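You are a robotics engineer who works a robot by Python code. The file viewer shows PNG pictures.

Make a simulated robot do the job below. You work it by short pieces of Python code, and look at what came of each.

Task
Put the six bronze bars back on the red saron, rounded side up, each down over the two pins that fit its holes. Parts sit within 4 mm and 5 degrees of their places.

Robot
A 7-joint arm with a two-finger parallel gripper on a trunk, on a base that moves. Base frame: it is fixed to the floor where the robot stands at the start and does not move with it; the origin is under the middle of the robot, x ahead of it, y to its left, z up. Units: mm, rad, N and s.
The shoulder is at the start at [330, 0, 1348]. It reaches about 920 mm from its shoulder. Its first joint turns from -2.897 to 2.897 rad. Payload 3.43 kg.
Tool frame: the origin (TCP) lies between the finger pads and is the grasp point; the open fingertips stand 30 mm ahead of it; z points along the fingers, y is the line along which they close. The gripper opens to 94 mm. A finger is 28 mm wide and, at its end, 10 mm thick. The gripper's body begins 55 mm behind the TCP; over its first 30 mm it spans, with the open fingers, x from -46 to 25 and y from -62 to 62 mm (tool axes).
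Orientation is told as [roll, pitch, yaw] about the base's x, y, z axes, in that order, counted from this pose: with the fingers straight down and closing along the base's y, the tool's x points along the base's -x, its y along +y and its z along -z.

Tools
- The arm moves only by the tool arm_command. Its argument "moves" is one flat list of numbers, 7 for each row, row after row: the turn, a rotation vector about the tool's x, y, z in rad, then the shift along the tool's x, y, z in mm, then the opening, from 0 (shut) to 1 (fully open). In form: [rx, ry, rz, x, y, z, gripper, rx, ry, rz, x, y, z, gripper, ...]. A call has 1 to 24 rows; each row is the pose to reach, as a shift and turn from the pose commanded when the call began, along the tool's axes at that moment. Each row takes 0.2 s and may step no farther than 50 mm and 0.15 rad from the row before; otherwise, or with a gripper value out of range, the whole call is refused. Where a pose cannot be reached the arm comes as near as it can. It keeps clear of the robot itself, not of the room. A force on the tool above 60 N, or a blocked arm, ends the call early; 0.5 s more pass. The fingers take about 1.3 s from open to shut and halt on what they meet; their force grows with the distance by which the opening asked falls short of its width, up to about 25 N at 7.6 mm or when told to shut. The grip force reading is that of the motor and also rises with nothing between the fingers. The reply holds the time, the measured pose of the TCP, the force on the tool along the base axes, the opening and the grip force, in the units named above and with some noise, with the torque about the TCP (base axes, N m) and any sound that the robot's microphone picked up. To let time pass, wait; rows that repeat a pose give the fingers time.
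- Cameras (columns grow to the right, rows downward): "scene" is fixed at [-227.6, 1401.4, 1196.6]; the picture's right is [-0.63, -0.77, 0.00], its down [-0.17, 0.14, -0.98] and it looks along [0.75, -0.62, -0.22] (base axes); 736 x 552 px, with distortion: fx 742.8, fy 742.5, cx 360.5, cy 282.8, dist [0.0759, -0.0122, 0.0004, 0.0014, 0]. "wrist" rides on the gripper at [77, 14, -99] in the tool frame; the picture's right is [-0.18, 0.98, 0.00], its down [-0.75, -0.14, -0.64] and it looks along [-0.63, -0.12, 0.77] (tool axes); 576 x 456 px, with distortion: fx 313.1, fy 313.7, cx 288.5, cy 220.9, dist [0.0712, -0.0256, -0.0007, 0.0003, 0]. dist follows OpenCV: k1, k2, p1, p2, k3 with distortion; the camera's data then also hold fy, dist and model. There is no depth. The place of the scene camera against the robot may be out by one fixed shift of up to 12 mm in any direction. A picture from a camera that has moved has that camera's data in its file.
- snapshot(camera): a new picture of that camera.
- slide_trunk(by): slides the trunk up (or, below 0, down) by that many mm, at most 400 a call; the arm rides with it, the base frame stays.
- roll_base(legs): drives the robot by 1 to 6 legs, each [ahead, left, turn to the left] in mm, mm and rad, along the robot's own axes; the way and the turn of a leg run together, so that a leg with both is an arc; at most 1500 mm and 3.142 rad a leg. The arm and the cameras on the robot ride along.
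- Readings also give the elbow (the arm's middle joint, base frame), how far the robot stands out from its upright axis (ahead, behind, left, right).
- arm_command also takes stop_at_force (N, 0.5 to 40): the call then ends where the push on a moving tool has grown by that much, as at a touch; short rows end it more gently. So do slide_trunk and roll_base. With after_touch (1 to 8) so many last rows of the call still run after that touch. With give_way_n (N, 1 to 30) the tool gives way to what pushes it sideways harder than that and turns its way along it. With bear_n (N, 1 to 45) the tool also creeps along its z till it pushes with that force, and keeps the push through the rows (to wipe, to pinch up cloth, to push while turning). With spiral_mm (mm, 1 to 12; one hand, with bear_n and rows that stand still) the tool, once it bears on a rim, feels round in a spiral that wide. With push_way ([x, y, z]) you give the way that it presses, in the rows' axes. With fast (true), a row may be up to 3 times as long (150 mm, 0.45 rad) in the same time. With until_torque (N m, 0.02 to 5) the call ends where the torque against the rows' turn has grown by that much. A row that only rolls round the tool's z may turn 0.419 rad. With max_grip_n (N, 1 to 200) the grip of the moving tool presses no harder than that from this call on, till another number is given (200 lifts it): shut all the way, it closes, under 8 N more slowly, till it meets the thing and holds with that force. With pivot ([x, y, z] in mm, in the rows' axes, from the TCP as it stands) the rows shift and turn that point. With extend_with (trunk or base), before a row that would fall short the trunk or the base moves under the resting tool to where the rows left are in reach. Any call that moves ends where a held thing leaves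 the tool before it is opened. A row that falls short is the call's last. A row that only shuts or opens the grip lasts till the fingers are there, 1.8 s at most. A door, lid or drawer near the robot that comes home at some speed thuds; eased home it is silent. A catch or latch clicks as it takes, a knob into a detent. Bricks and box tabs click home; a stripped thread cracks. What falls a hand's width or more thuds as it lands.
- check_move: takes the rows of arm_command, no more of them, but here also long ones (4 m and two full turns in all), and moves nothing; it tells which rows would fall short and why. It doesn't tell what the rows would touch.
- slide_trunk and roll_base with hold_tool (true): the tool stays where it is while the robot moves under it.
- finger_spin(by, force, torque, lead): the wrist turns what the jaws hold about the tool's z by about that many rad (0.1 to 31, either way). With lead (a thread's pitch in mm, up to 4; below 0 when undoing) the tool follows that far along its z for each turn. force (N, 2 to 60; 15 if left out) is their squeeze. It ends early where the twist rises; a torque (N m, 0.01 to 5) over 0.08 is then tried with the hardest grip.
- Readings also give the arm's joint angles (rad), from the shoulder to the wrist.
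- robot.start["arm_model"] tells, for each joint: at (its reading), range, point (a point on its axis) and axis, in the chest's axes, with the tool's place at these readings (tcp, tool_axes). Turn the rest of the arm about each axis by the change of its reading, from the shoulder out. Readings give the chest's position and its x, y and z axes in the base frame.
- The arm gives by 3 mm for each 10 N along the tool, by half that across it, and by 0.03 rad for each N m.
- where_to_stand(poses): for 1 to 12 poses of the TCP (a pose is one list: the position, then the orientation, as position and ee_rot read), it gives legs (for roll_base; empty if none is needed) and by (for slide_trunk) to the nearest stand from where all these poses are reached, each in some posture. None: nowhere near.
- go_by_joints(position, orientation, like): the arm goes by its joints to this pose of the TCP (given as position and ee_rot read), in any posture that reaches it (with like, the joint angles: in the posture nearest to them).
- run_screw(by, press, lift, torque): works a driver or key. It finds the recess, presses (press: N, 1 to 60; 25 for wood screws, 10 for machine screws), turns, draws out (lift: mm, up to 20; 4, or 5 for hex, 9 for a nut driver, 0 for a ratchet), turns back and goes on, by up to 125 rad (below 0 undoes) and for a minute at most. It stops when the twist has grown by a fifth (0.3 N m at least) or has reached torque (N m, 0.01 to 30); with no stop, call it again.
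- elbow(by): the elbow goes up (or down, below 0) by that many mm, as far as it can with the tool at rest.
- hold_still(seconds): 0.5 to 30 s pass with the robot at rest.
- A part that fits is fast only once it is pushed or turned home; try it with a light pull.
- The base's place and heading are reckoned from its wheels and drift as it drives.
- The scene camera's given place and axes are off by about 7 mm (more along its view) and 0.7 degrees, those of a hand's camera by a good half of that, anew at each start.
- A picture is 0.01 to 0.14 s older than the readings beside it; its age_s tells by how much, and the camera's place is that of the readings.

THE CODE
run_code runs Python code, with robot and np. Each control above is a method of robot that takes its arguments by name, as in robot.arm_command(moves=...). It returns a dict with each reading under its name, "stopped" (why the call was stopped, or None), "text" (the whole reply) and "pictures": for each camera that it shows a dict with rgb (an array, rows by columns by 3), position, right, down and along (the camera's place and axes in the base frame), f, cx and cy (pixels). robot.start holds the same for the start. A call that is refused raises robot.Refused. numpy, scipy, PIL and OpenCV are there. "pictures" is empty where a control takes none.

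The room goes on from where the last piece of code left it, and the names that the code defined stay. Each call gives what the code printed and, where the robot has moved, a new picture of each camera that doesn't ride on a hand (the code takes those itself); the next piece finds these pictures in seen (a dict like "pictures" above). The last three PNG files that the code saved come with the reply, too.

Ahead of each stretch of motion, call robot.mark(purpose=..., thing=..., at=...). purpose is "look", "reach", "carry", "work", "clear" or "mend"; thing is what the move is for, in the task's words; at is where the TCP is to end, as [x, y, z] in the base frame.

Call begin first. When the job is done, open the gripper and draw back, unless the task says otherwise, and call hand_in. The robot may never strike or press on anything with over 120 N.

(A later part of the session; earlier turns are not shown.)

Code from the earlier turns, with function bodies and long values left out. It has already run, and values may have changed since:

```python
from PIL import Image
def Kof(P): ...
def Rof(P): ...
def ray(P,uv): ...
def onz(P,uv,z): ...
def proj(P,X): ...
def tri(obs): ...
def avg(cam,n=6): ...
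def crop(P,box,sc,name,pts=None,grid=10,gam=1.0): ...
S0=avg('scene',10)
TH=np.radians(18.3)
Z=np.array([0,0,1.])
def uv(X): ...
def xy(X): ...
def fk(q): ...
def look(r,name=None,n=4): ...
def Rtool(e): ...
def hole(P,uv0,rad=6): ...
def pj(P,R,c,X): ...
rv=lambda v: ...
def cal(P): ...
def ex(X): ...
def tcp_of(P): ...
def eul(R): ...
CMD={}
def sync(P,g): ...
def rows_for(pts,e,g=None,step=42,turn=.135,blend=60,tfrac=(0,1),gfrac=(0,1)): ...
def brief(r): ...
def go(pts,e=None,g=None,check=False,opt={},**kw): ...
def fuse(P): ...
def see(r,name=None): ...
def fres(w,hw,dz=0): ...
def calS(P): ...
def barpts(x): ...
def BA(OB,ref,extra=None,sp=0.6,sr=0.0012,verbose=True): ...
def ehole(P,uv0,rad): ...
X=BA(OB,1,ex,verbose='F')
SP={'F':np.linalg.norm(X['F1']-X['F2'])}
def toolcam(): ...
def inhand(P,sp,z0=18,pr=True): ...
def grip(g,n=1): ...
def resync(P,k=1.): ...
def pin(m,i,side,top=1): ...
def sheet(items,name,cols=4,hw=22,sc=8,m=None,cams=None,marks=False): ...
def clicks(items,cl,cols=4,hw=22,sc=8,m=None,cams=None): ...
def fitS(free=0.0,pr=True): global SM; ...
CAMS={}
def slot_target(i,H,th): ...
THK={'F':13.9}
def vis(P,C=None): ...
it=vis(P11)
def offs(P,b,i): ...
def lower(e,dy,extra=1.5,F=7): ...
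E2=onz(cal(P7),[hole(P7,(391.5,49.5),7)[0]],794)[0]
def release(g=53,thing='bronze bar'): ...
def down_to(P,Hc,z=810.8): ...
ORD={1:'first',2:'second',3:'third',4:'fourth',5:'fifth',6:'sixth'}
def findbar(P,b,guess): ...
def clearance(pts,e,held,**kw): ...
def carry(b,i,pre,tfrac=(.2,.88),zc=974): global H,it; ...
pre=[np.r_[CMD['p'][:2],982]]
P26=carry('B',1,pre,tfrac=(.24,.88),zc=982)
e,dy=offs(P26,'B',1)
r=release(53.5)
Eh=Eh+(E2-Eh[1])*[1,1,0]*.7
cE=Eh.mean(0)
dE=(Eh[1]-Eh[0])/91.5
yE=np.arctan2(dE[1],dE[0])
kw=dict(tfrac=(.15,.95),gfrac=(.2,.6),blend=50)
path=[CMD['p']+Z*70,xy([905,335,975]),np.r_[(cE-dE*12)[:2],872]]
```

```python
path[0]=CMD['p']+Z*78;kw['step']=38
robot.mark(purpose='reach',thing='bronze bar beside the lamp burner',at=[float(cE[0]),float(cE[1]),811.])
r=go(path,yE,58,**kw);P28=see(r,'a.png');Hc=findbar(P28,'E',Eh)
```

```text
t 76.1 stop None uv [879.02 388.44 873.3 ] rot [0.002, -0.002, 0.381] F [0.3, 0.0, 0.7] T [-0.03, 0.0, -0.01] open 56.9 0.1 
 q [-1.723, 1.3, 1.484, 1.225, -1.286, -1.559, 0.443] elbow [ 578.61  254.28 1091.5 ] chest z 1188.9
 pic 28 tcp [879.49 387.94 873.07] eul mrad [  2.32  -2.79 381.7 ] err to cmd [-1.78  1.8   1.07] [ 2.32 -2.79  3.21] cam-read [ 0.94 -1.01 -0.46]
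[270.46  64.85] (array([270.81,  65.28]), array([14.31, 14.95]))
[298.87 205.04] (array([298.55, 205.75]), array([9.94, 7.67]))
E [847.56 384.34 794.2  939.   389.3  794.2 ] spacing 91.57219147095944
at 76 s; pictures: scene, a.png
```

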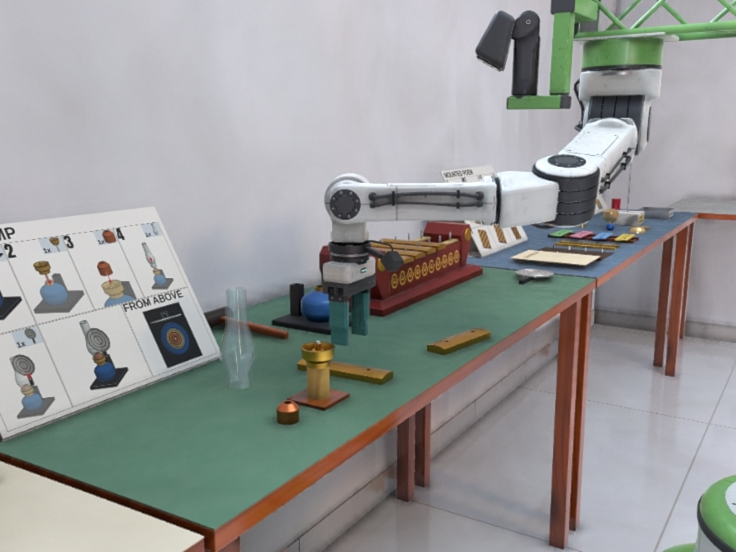

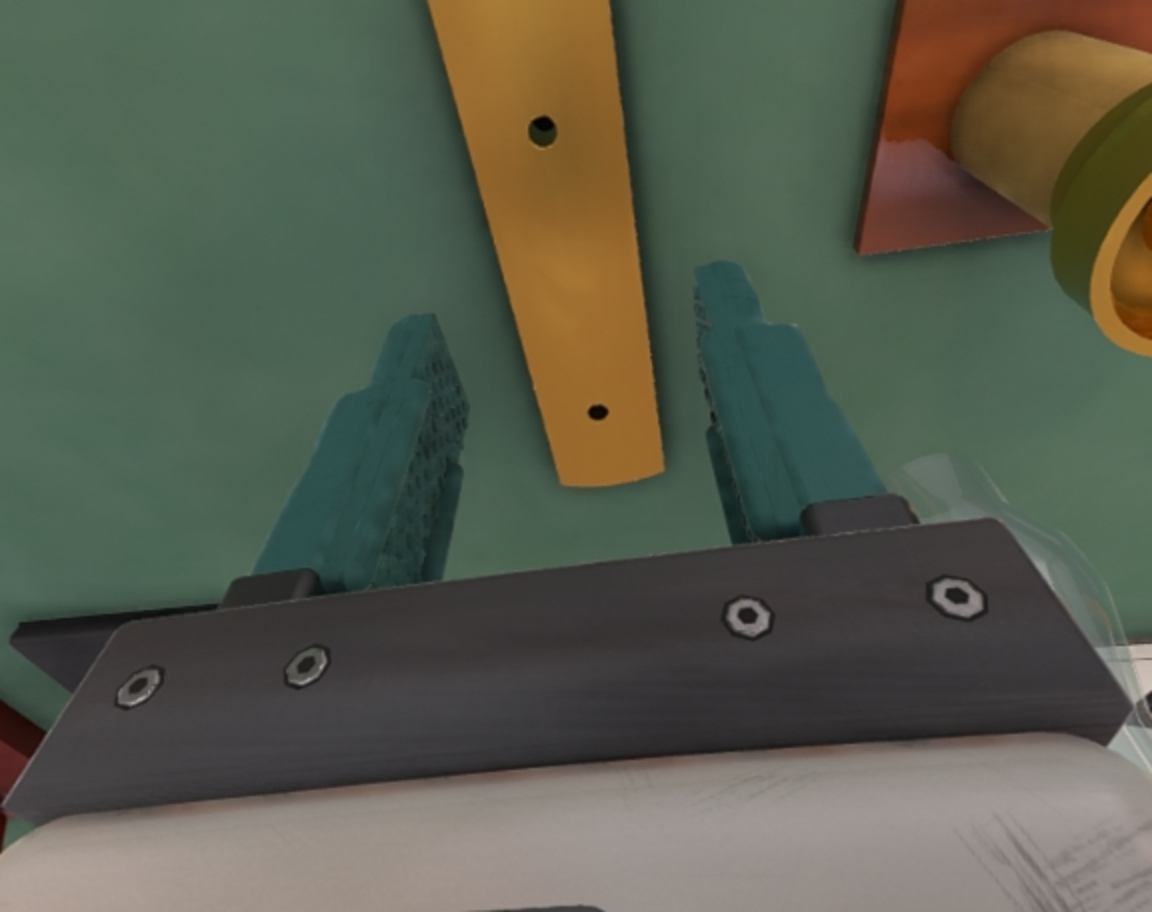

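```python
r=down_to(P28,Hc,811.5);P29=see(r,'a.png');H=inhand(P29,SP['E'],16.8)
seat,yaw=slot_target(5,H,THK['E'])
pre=[np.r_[CMD['p'][:2],885],xy([975,130,984])]
path=pre+[np.r_[seat[:2],980],seat+Z*29];kw=dict(tfrac=(.1,.86),blend=45,step=46)
clearance(path,yaw,True,**kw);go(path,yaw,check=True,**kw)
```

```text
t 77.6 stop None uv [893.29 385.4  810.7 ] rot [0.002, -0.001, 0.373] F [0.8, -0.4, 0.6] T [0.02, 0.0, 0.0] open 56.9 0.1 
 q [-1.67, 1.211, 1.504, 1.124, -1.216, -1.475, 0.485] elbow [ 599.82  244.85 1058.8 ] chest z 1188.9
 pic 29 tcp [893.57 386.07 810.63] eul mrad [  2.08  -1.03 374.02] err to cmd [ 0.29 -0.75 -0.87] [ 2.08 -1.03  0.52] cam-read [ 0.55  1.33 -0.15]
holes px (array([261.39,  73.1 ]), array([21.78, 22.49])) (array([303.44, 257.42]), array([13.56,  9.04])) 
 tool [ 45.39   0.52  16.67 -46.01   0.62  16.67] dia 7.421704845127881
22 rows {'pins': 40, 'bars': 47, 'scroll1': 32, 'scroll2': 176, 'base': 145, 'lamp': 48, 'chim': 53, 'burner': 25, 'board': 108}
22 every row is in reach
at 78 s; pictures: scene, a.png
```

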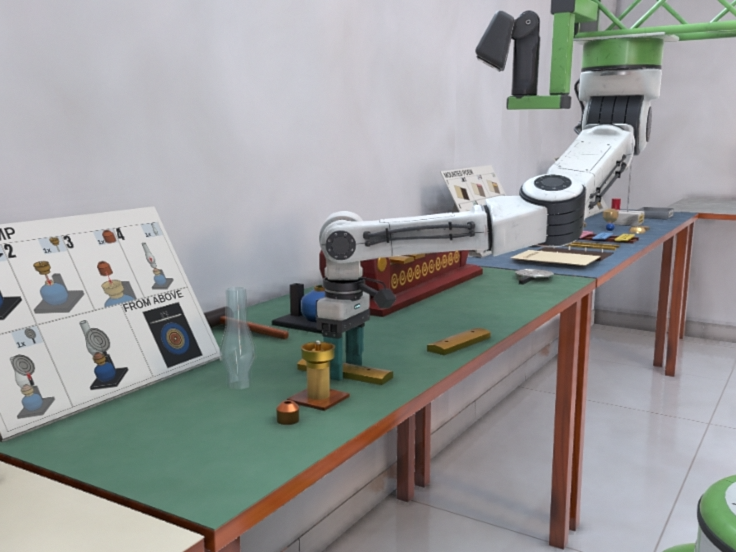

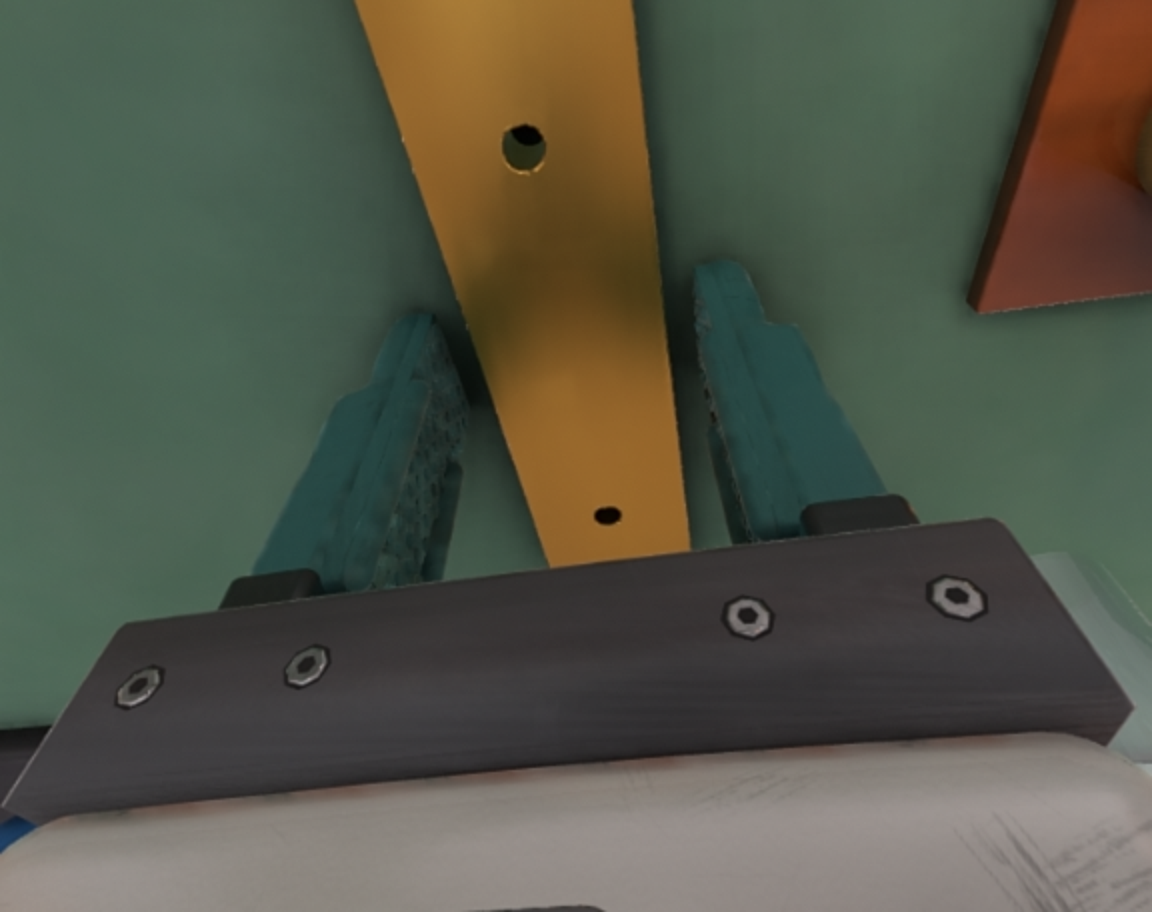

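```python
def carry(b,i,pre,tfrac=(.2,.88),zc=974,step=38):
    global it,H
    r=grip(0);P=see(r);H=inhand(P,SP[b],31.2-THK[b])
    assert 37<r['opening']<50 and abs(H.mean(0)[0])<4
    seat,yaw=slot_target(i,H,THK[b]);print('seat',uv(seat))
    path=pre+[np.r_[seat[:2],zc],seat+Z*31];kw=dict(tfrac=tfrac,blend=45,step=step)
    clearance(path,yaw,True,**kw)
    m=[float(x) for x in rows_for(path,yaw,**kw)[0].ravel()];t=robot.check_move(moves=m)['text'];assert 'every row' in t,t
    robot.mark(purpose='carry',thing=f'bronze bar to the {ORD[i]} pair of pins',at=[float(x) for x in seat])
    r=go(path,yaw,**kw)
    P=see(r,'a.png');H=inhand(P,SP[b],31.2-THK[b]);it=vis(P);sheet(it,'b.png',hw=26,sc=7,marks=True);return P
P31=carry('E',5,pre,tfrac=(.1,.86),zc=980,step=43)
```

```text
t 79.4 stop None uv [893.23 385.85 810.6 ] rot [0.002, -0.001, 0.373] F [-2.1, -0.6, -0.7] T [-0.05, 0.14, -0.02] open 41.5 25.2 
 q [-1.67, 1.211, 1.503, 1.122, -1.216, -1.475, 0.487] elbow [ 599.82  244.85 1058.8 ] chest z 1188.9
 pic 30 tcp [893.55 386.51 810.57] eul mrad [  2.17  -0.97 374.13] err to cmd [ 0.27 -0.31 -0.93] [ 2.17 -0.97  0.63] cam-read [ 0.64  1.33 -0.06]
holes px (array([258.8 ,  73.57]), array([22.33, 22.17])) (array([301.85, 257.76]), array([13.55,  9.1 ])) 
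 tool [ 45.44  -0.35  16.52 -45.96  -0.22  16.52] dia 7.606711429908938
seat [1123.86 -352.    916.31]
23 rows {'pins': 41, 'bars': 48, 'scroll1': 32, 'scroll2': 181, 'base': 146, 'lamp': 48, 'chim': 53, 'burner': 25, 'board': 109}
t 84.6 stop None uv [1123.07 -354.88  947.1 ] rot [0.001, 0.005, 0.318] F [0.2, 0.3, -8.9] T [0.02, -0.03, -0.03] open 41.5 24.6 
 q [-0.209, 1.429, 1.449, 1.197, -1.398, -1.635, -0.974] elbow [ 961.39  -65.69 1137.  ] chest z 1185.3
 pic 31 tcp [1123.39 -355.14  947.03] eul mrad [  0.6    4.7  318.94] err to cmd [-0.47 -3.14 -0.28] [ 0.6   4.7  -1.38] cam-read [ 0.64 -0.51 -0.14]
holes px (array([258.8 ,  73.65]), array([23.34, 22.09])) (array([301.97, 257.85]), array([13.52,  9.11])) 
 tool [ 45.44  -0.35  16.45 -45.96  -0.17  16.45] dia 7.9482703320116785
at 85 s; pictures: scene, a.png, b.png
```

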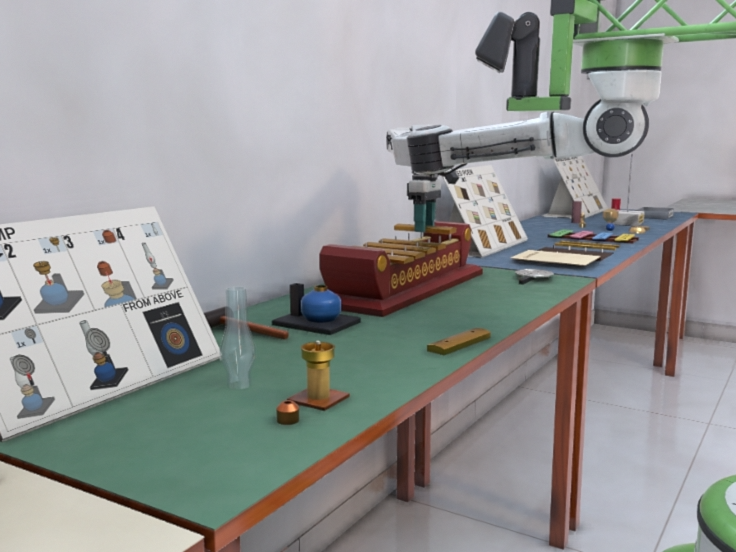

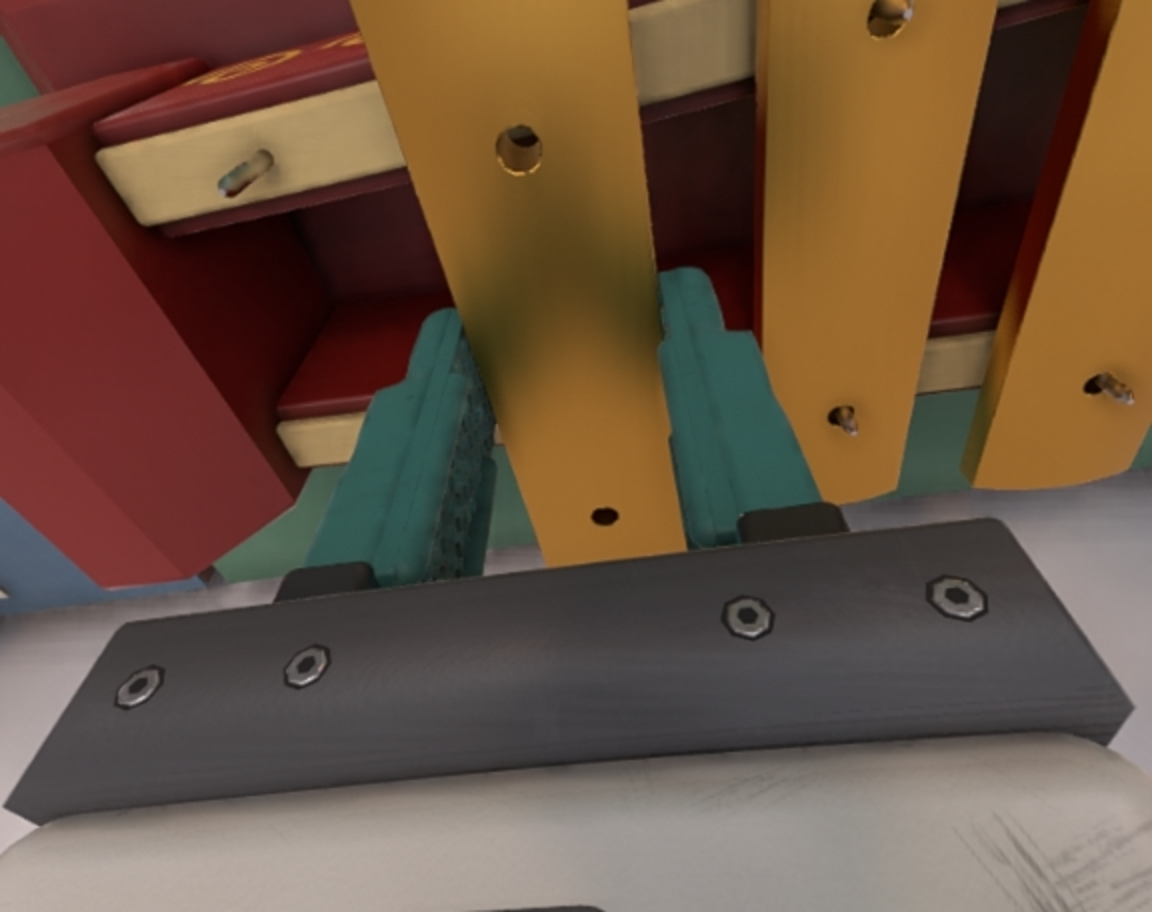

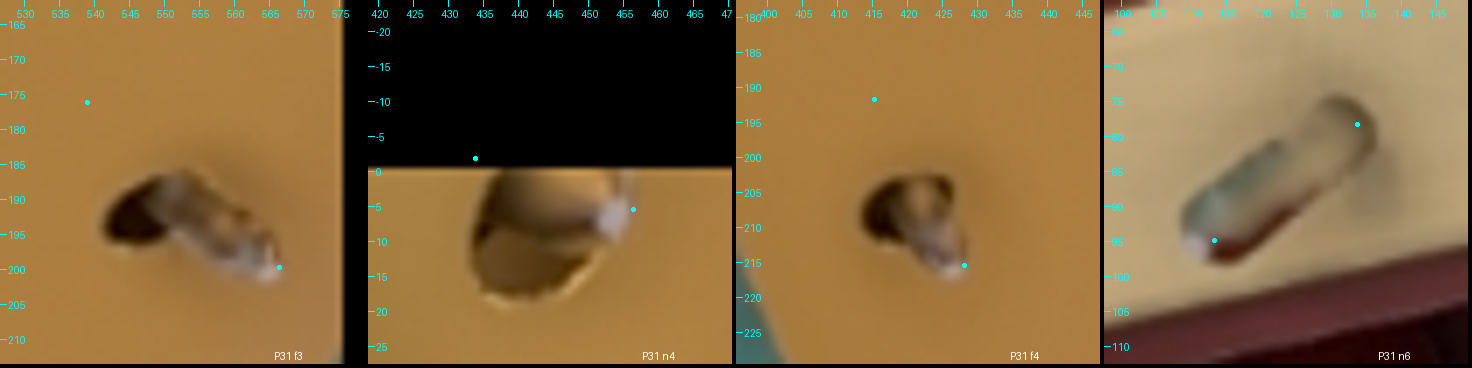

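```python
clicks(it,[((267,273),None),((612,218),None),((953,272),None),((1194,248),(1340,132))],hw=26,sc=7)
fitS(pr=False);e,dy=offs(P31,'E',5)
assert np.hypot(*e[:2])<3.5
r=lower(e,0,extra=3);P32=see(r,'a.png')
```

```text
chi2 39.23734303915464 112 model [1124.01 -251.08    0.     67.84  111.75    5.05  907.58   22.96] yaw mrad 2.5043875272272755 +- [0.37 0.36 0.   0.14 0.28 0.06 0.41 0.13] cal [-2.6  -0.27 -1.19] +- [1.18 1.11 1.3 ]
pin - hole (u,v,z) [  0.74   1.88 -30.82   0.91   2.   -30.37] dyaw mrad 1.2272092243314492
t 87.3 stop stopped in row 10: the force on the tool changed by as much as was asked; the commanded pose now lies on the row's line, as far along as the tool got uv [1125.09 -352.92  914.6 ] rot [0.002, 0.002, 0.319] F [-1.7, 0.2, -6.7] T [-0.01, -0.02, 0.0] open 41.5 25.3 
 q [-0.215, 1.382, 1.464, 1.187, -1.356, -1.599, -0.96] elbow [ 958.36  -64.69 1118.7 ] chest z 1185.2
time_s: 87.3
position: [1179.0, 18.2, 914.6]
ee_rot: [0.002, 0.002, 0.319]
wrist_force: [-1.7, 0.2, -6.7]
wrist_torque: [-0.01, -0.02, 0.0]
opening: 41.5
gripper_force: 25.3
joint angles: [-0.215, 1.382, 1.464, 1.187, -1.356, -1.599, -0.96]
elbow: [930.2, 239.5, 1118.7]
joints allow a turn about the tool's z of: [3.84, -2.094]
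trunk travel left (down, up): [-381.0, 229.0]
robot x, y, heading: [284.3, -21.2, 0.315]
stands out: [961.0, 450.0, 320.0, 349.0]
chest position: [597.0, 85.4, 1185.2]
chest axes: [[0.9501, 0.3118, -0.0004], [-0.3118, 0.9501, 0.0], [0.0004, 0.0001, 1.0]]
stopped in row 10: the force on the tool changed by as much as was asked; the commanded pose now lies on the row's line, as far along as the tool got
 pic 32 tcp [1125.14 -352.34  915.53] eul mrad [  1.96   0.44 319.24] err to cmd [ 0.46 -2.29  1.82] [ 1.96  0.44 -1.08] cam-read [0.11 1.15 1.86]
at 87 s; pictures: scene, a.png
```

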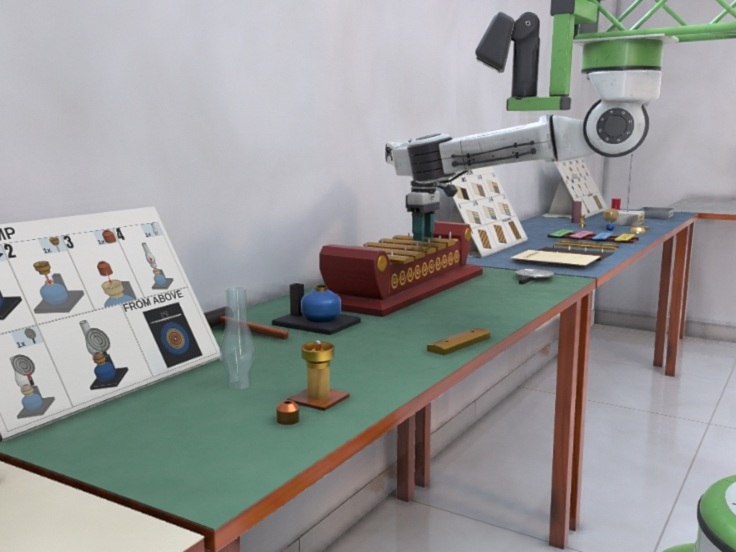

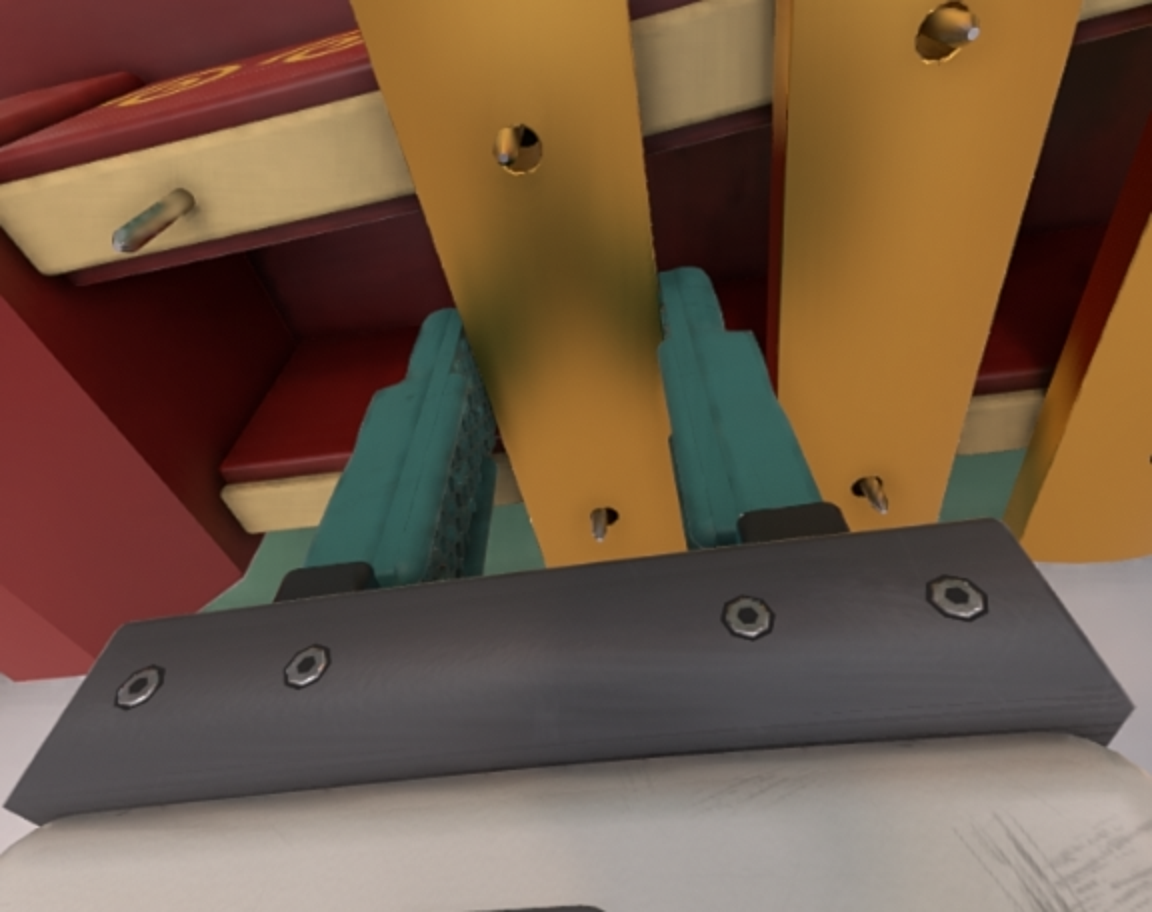

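```python
resync(P32);r=release(51)
Ah=np.array([X['A2'],X['A1']]);Ah=Ah+xy([2.5,.5,0])
cA=Ah.mean(0);dA=(Ah[1]-Ah[0])/86.8;yA=np.arctan2(dA[1],dA[0])
path=[CMD['p']+Z*66,xy([975,-105,974]),np.r_[(cA-dA*12)[:2],872]];kw=dict(tfrac=(.12,.95),gfrac=(.2,.6),blend=45,step=40)
clearance(path,yA,False,**kw)
m=[float(x) for x in rows_for(path,yA,58,**kw)[0].ravel()];t=robot.check_move(moves=m)['text'];assert 'every row' in t,t
robot.mark(purpose='reach',thing='shortest bronze bar',at=[float(cA[0]),float(cA[1]),811.])
r=go(path,yA,58,**kw);P33=see(r,'a.png');Hc=findbar(P33,'A',Ah)
```

```text
t 88.3 stop None uv [1125.5  -352.95  914.3 ] rot [0.002, 0.002, 0.319] F [-0.4, 0.1, 0.4] T [0.03, -0.02, 0.0] open 51.6 0.0 
 q [-0.215, 1.381, 1.464, 1.185, -1.354, -1.599, -0.958] elbow [ 958.36  -64.69 1118.7 ] chest z 1185.4
19 rows {'pins': 38, 'bars': 39, 'scroll1': 66, 'scroll2': 138, 'base': 125, 'lamp': 149, 'chim': 357, 'burner': 317, 'board': 359}
t 92.5 stop None uv [797.35 115.06 871.6 ] rot [-0.004, 0.0, 1.714] F [-0.4, 0.5, 0.4] T [0.01, 0.01, 0.0] open 58.1 0.1 
 q [-1.976, 1.309, 1.756, 2.234, -1.253, -1.587, -1.677] elbow [ 489.76  234.06 1080.6 ] chest z 1185.0
 pic 33 tcp [797.7  116.16 872.13] eul mrad [  -3.28   -0.16 1714.25] err to cmd [-1.22  0.38  0.13] [-3.28 -0.16  0.  ] cam-read [0.7  2.21 1.06]
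[272.65  67.01] (array([277.54,  68.99]), array([13.64, 15.04]))
[299.87 201.73] (array([302.73, 202.6 ]), array([10.32,  7.76]))
A [791.28  86.31 795.2  806.74 170.85 795.2 ] spacing 85.94775645552173
at 93 s; pictures: scene, a.png
```

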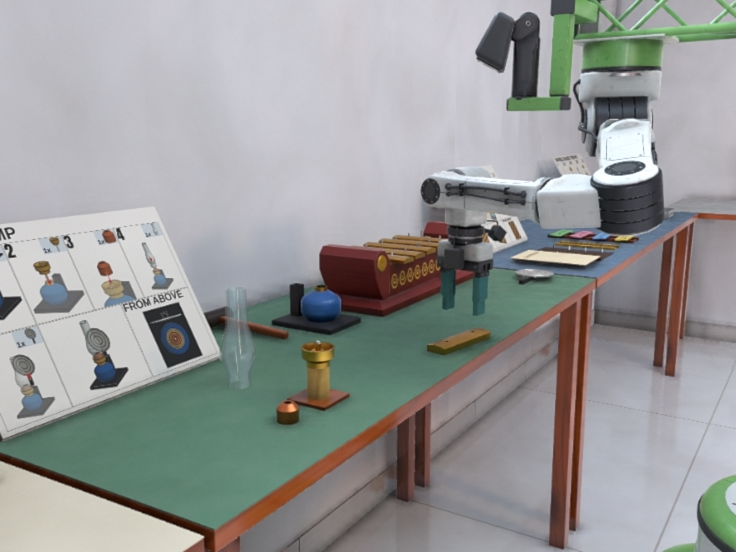

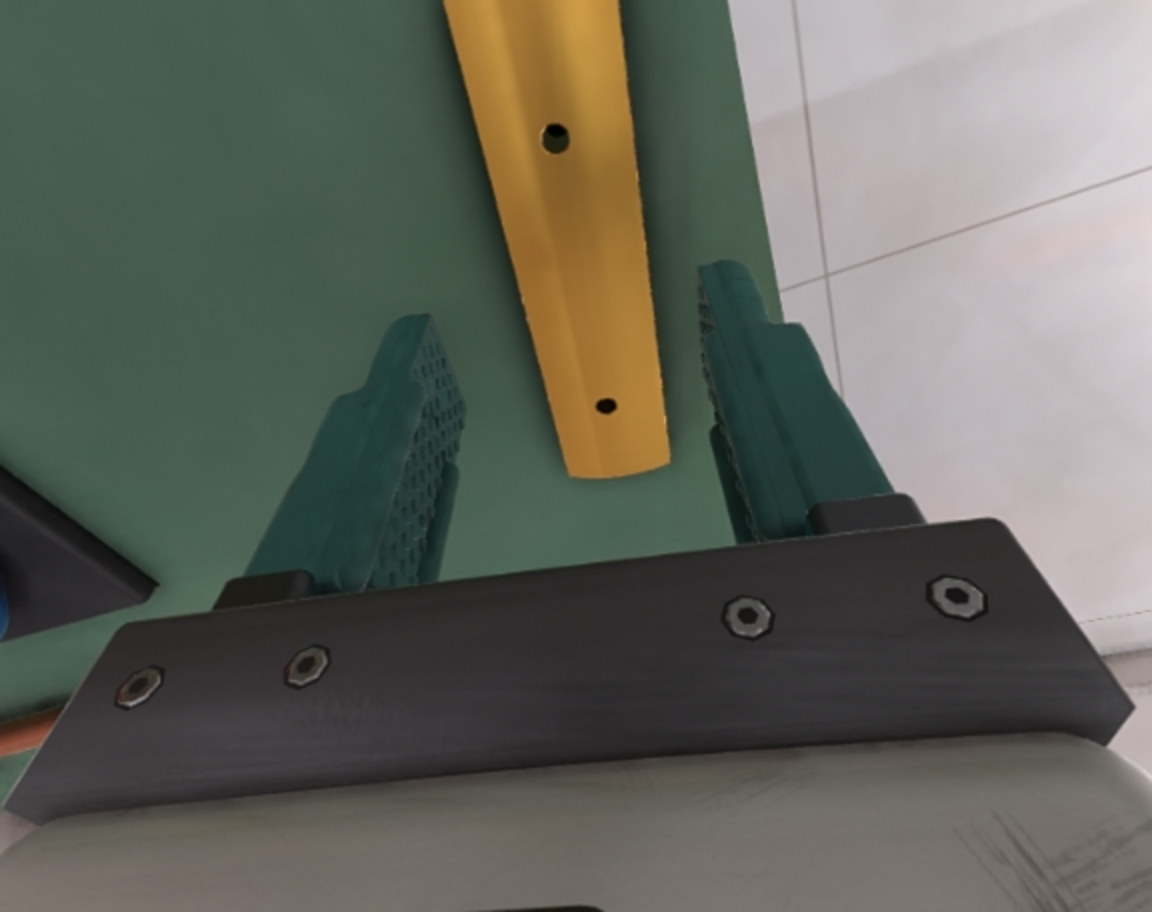

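```python
r=down_to(P33,Hc,811.5);P34=see(r,'a.png');H=inhand(P34,SP['A'],16)
seat,yaw=slot_target(6,H,THK['A'])
pre=[np.r_[CMD['p'][:2],885],xy([965,-110,978])]
path=pre+[np.r_[seat[:2],980],seat+Z*31];kw=dict(tfrac=(.08,.82),blend=45,step=41)
clearance(path,yaw,True,**kw);go(path,yaw,check=True,**kw)
print('rail end 6',uv(onz(CAMS[31],[(48,76),(70,112),(139,213),(149,233)],884.7)),uv(seat))
```

```text
t 93.9 stop None uv [797.67 129.07 812.5 ] rot [0.0, 0.002, 1.705] F [-0.5, 0.2, 0.0] T [-0.04, 0.0, 0.01] open 58.1 0.1 
 q [-1.993, 1.248, 1.88, 2.128, -1.138, -1.492, -1.59] elbow [ 485.22  229.55 1057.7 ] chest z 1185.8
 pic 34 tcp [798.65 128.59 812.56] eul mrad [   0.01    2.13 1705.22] err to cmd [-0.36  0.    1.06] [ 0.01  2.13 -4.1 ] cam-read [ 1.96 -0.96  0.13]
holes px (array([260.9 ,  78.49]), array([21.53, 22.46])) (array([301.98, 252.52]), array([13.63,  9.36])) 
 tool [ 43.7   -0.14  17.19 -42.7    0.35  17.19] dia 7.443048375811334
21 rows {'pins': 34, 'bars': 33, 'scroll1': 16, 'scroll2': 80, 'base': 115, 'lamp': 90, 'chim': 299, 'burner': 245, 'board': 328}
21 every row is in reach
rail end 6 [[1073.54 -457.48  884.7 ]
 [1090.31 -458.24  884.7 ]
 [1155.99 -456.55  884.7 ]
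 [1173.12 -458.36  884.7 ]] [1124.94 -420.78  917.71]
at 94 s; pictures: scene, a.png
```

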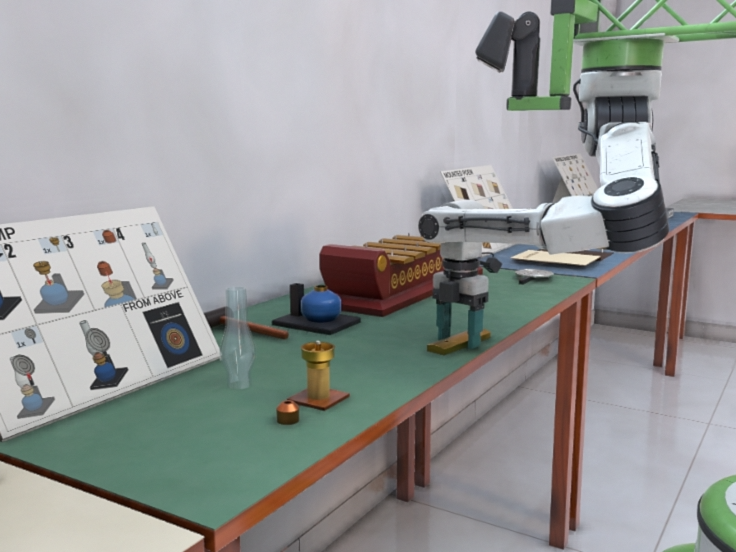

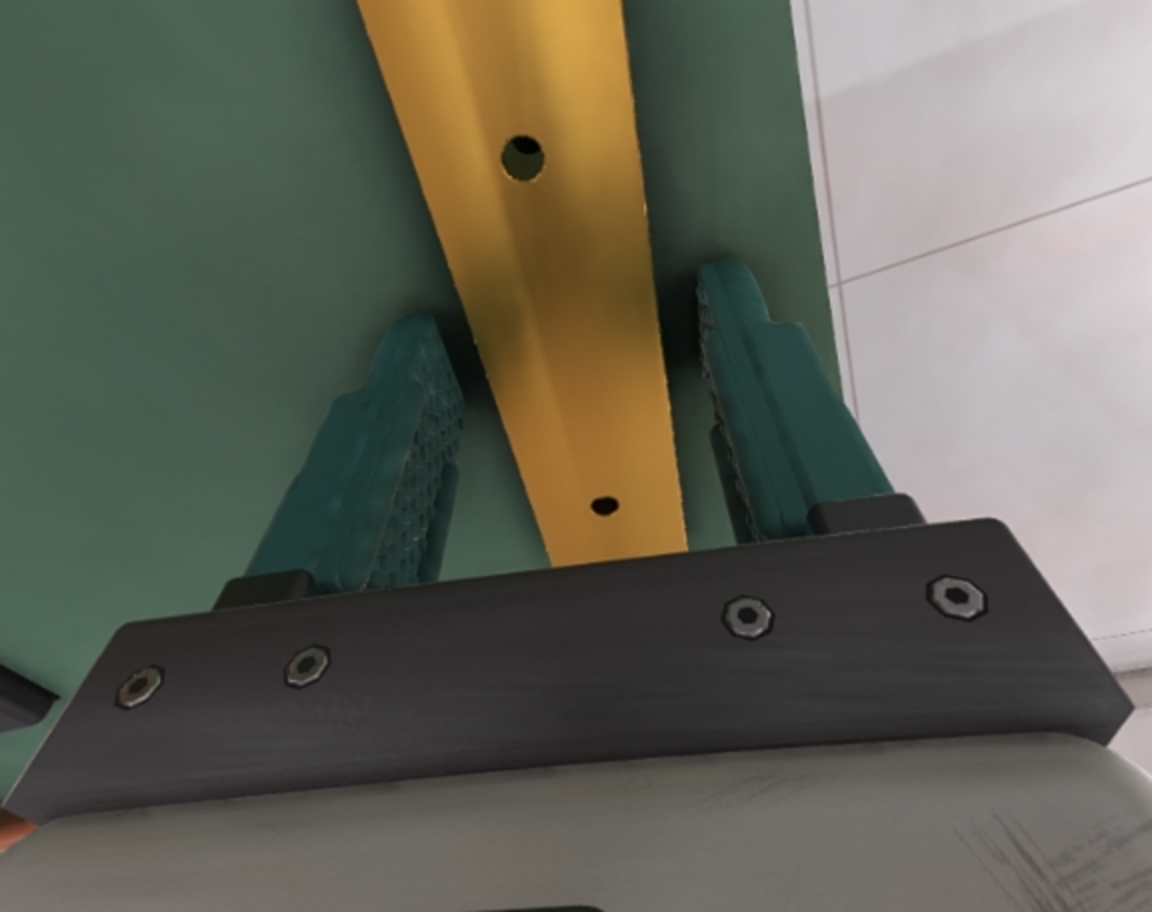

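```python
pre=[np.r_[CMD['p'][:2],890],xy([960,-110,978])]
P36=carry('A',6,pre,tfrac=(.08,.82),zc=982,step=40)
```

```text
t 95.3 stop None uv [797.64 129.29 812.6 ] rot [0.0, 0.003, 1.705] F [0.3, -0.5, -0.7] T [0.04, 0.1, -0.03] open 39.5 25.0 
 q [-1.991, 1.248, 1.878, 2.126, -1.138, -1.494, -1.59] elbow [ 485.22  229.55 1057.7 ] chest z 1185.8
 pic 35 tcp [798.59 128.76 812.67] eul mrad [   0.45    3.06 1705.47] err to cmd [-0.41  0.18  1.17] [ 0.45  3.06 -3.85] cam-read [ 1.92 -1.05  0.15]
holes px (array([260.18,  77.92]), array([21.83, 22.55])) (array([300.96, 252.47]), array([13.49,  9.49])) 
 tool [ 43.95  -0.33  17.09 -42.45  -0.15  17.09] dia 7.534878383358401
seat [1125.18 -420.43  917.61]
21 rows {'pins': 35, 'bars': 35, 'scroll1': 18, 'scroll2': 80, 'base': 118, 'lamp': 94, 'chim': 299, 'burner': 245, 'board': 328}
t 100.7 stop None uv [1127.05 -418.97  947.7 ] rot [0.002, 0.005, 0.32] F [0.3, 0.2, -8.4] T [0.01, -0.02, -0.01] open 39.5 24.5 
 q [-0.035, 1.468, 1.48, 1.012, -1.438, -1.595, -0.974] elbow [ 967.68 -131.07 1151.3 ] chest z 1185.0
 pic 36 tcp [1127.04 -418.94  948.06] eul mrad [  1.62   2.93 320.12] err to cmd [ 1.86  1.49 -0.55] [1.62 2.93 0.25] cam-read [-0.01  0.06  0.72]
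holes px (array([260.25,  77.58]), array([22.61, 22.  ])) (array([300.8 , 252.37]), array([13.63,  9.33])) 
 tool [ 44.05  -0.27  17.07 -42.35  -0.21  17.07] dia 7.797678942815036
at 101 s; pictures: scene, a.png, b.png
```

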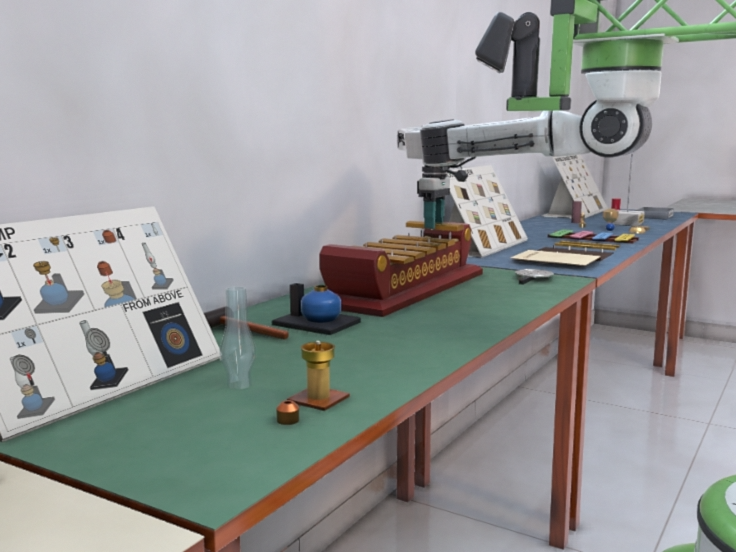

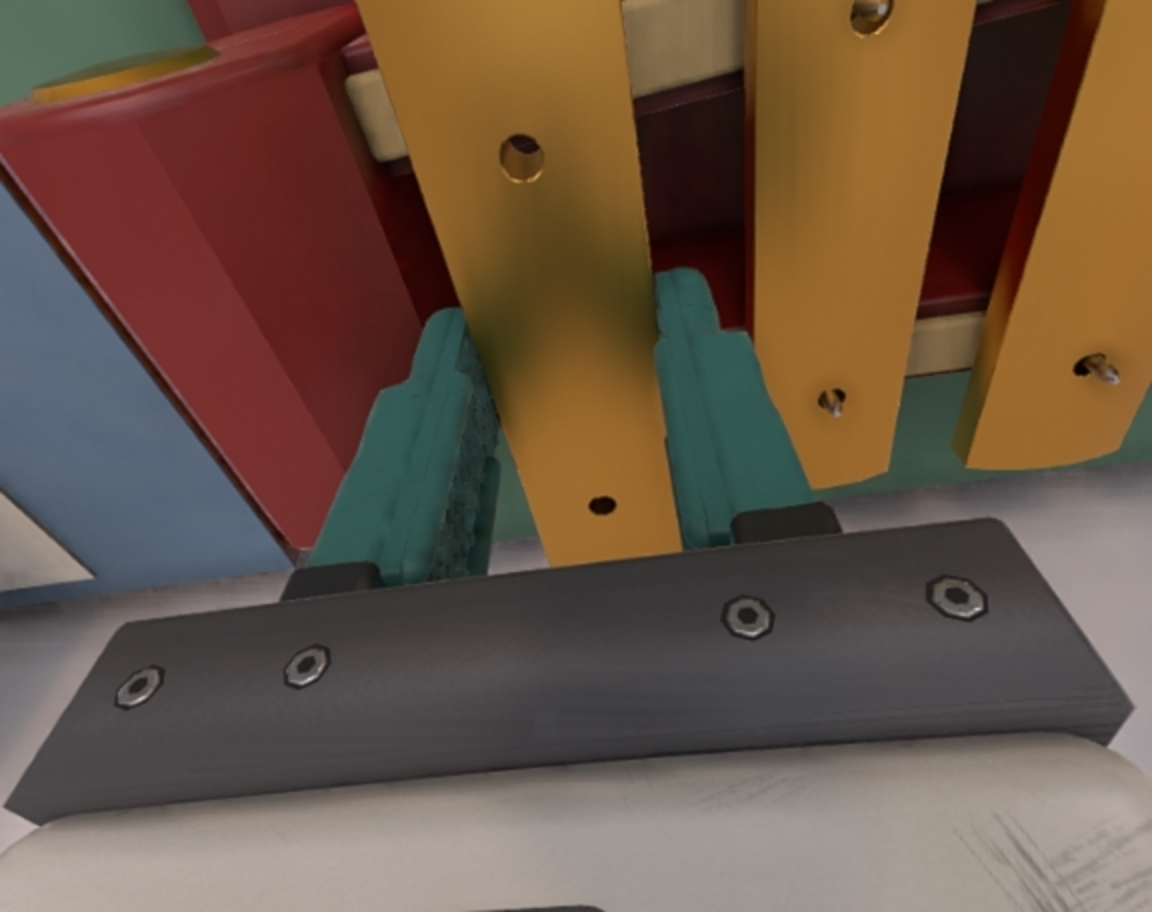

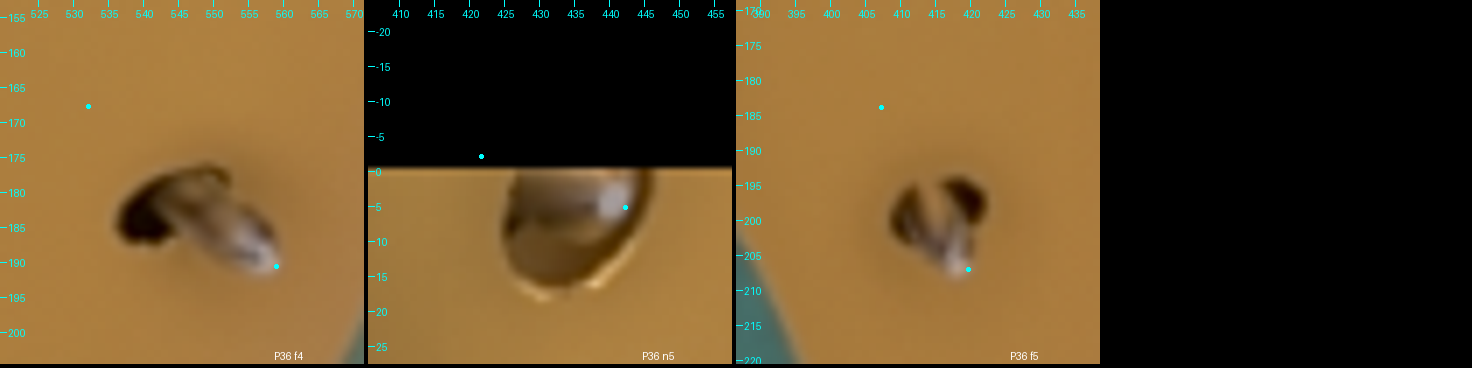

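```python
clicks(it,[((265,267),None),((613,202),None),((958,270),None)],hw=26,sc=7)
fitS(pr=False);e,dy=offs(P36,'A',6)
assert np.hypot(*e[:2])<4
r=lower(e,0,extra=3);P37=see(r,'a.png')
```

```text
chi2 41.45826720461885 118 model [1124.06 -251.25    0.     67.9   111.85    5.04  907.5    22.98] yaw mrad 1.967249734385913 +- [0.33 0.3  0.   0.12 0.25 0.06 0.35 0.12] cal [-2.79 -0.43 -0.87] +- [1.15 1.02 1.18]
pin - hole (u,v,z) [ -2.11  -2.34 -30.57  -1.86  -2.31 -30.33] dyaw mrad 0.3145644795331526
t 103.5 stop stopped in row 10: the force on the tool changed by as much as was asked; the commanded pose now lies on the row's line, as far along as the tool got uv [1123.04 -421.54  917.5 ] rot [0.002, 0.005, 0.32] F [-1.0, 0.4, -6.8] T [0.03, -0.07, 0.0] open 39.5 24.8 
 q [-0.03, 1.419, 1.491, 1.009, -1.401, -1.56, -0.977] elbow [ 961.08 -134.16 1132.5 ] chest z 1185.0
time_s: 103.5
position: [1198.6, -47.6, 917.5]
ee_rot: [0.002, 0.005, 0.32]
wrist_force: [-1.0, 0.4, -6.8]
wrist_torque: [0.03, -0.07, 0.0]
opening: 39.5
gripper_force: 24.8
joint angles: [-0.03, 1.419, 1.491, 1.009, -1.401, -1.56, -0.977]
elbow: [954.6, 174.4, 1132.5]
joints allow a turn about the tool's z of: [3.84, -2.094]
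trunk travel left (down, up): [-381.0, 229.0]
robot x, y, heading: [284.4, -21.3, 0.315]
stands out: [961.0, 450.0, 320.0, 363.0]
chest position: [597.1, 85.4, 1185.0]
chest axes: [[0.9502, 0.3118, -0.0004], [-0.3118, 0.9502, 0.0001], [0.0004, 0.0, 1.0]]
stopped in row 10: the force on the tool changed by as much as was asked; the commanded pose now lies on the row's line, as far along as the tool got
 pic 37 tcp [1123.45 -421.19  916.61] eul mrad [  1.77   2.87 320.45] err to cmd [0.25 1.57 1.45] [1.77 2.87 0.58] cam-read [ 0.83  0.71 -1.78]
at 104 s; pictures: scene, a.png
```

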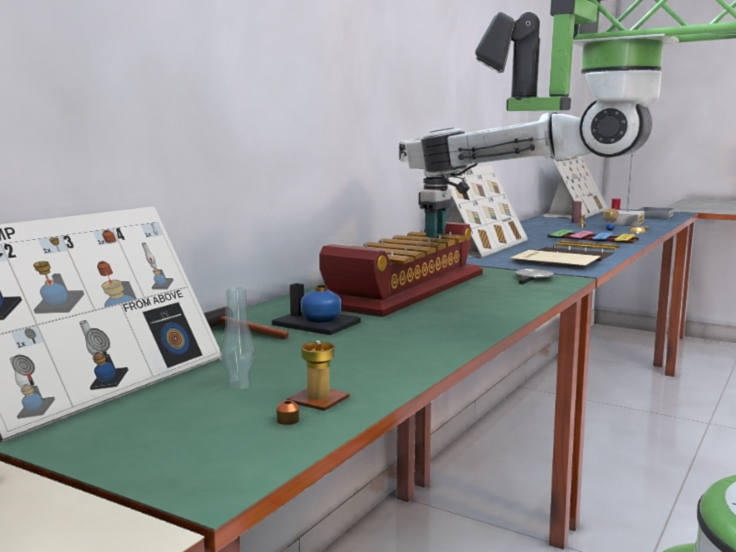

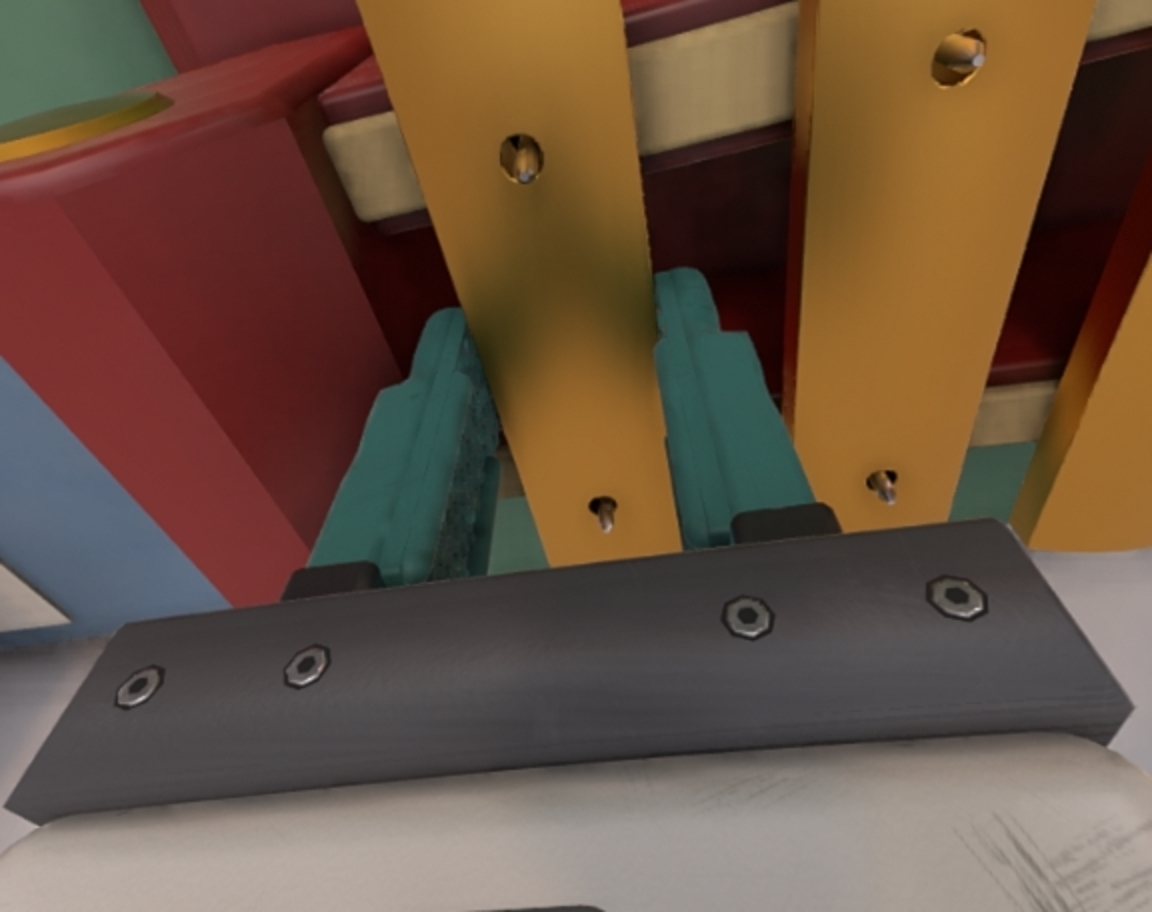

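```python
resync(P37);r=release(46)
end=xy([1050,-280,1030]);path=[CMD['p']+Z*80,end];kw=dict(gfrac=(.3,.9),blend=35,step=32)
m=[float(x) for x in rows_for(path,TH,94,**kw)[0].ravel()];t=robot.check_move(moves=m)['text'];assert 'every row' in t,t
robot.mark(purpose='clear',thing='red saron',at=[float(x) for x in end])
r=go(path,TH,94,**kw);P38=see(r,'a.png')
S9=avg('scene',8);crop(S9,(310,210,490,325),8,'b.png')
d=np.abs(S9['rgb'].astype(int)-S0['rgb']).max(2);Image.fromarray(np.clip(d*3,0,255).astype(np.uint8)).save('c.png')
```

```text
t 104.2 stop None uv [1122.85 -423.38  917.5 ] rot [0.002, 0.003, 0.32] F [0.8, 0.1, 0.2] T [0.0, 0.0, 0.0] open 45.7 0.2 
 q [-0.028, 1.419, 1.489, 1.009, -1.4, -1.56, -0.977] elbow [ 962.7  -135.32 1131.6 ] chest z 1185.2
t 106.7 stop None uv [1048.64 -279.61 1029.5 ] rot [-0.002, 0.0, 0.32] F [0.5, 0.8, -0.3] T [0.01, -0.04, 0.0] open 93.1 0.0 
 q [-0.468, 1.52, 1.381, 1.627, -1.529, -1.763, -1.152] elbow [ 943.02   29.39 1171.9 ] chest z 1185.0
 pic 38 tcp [1049.31 -279.54 1029.83] eul mrad [ -3.    -0.67 320.19] err to cmd [-0.69  0.46 -0.17] [-3.   -0.67  0.79] cam-read [1.34 0.13 0.66]
at 107 s; pictures: scene, a.png, b.png, c.png
```

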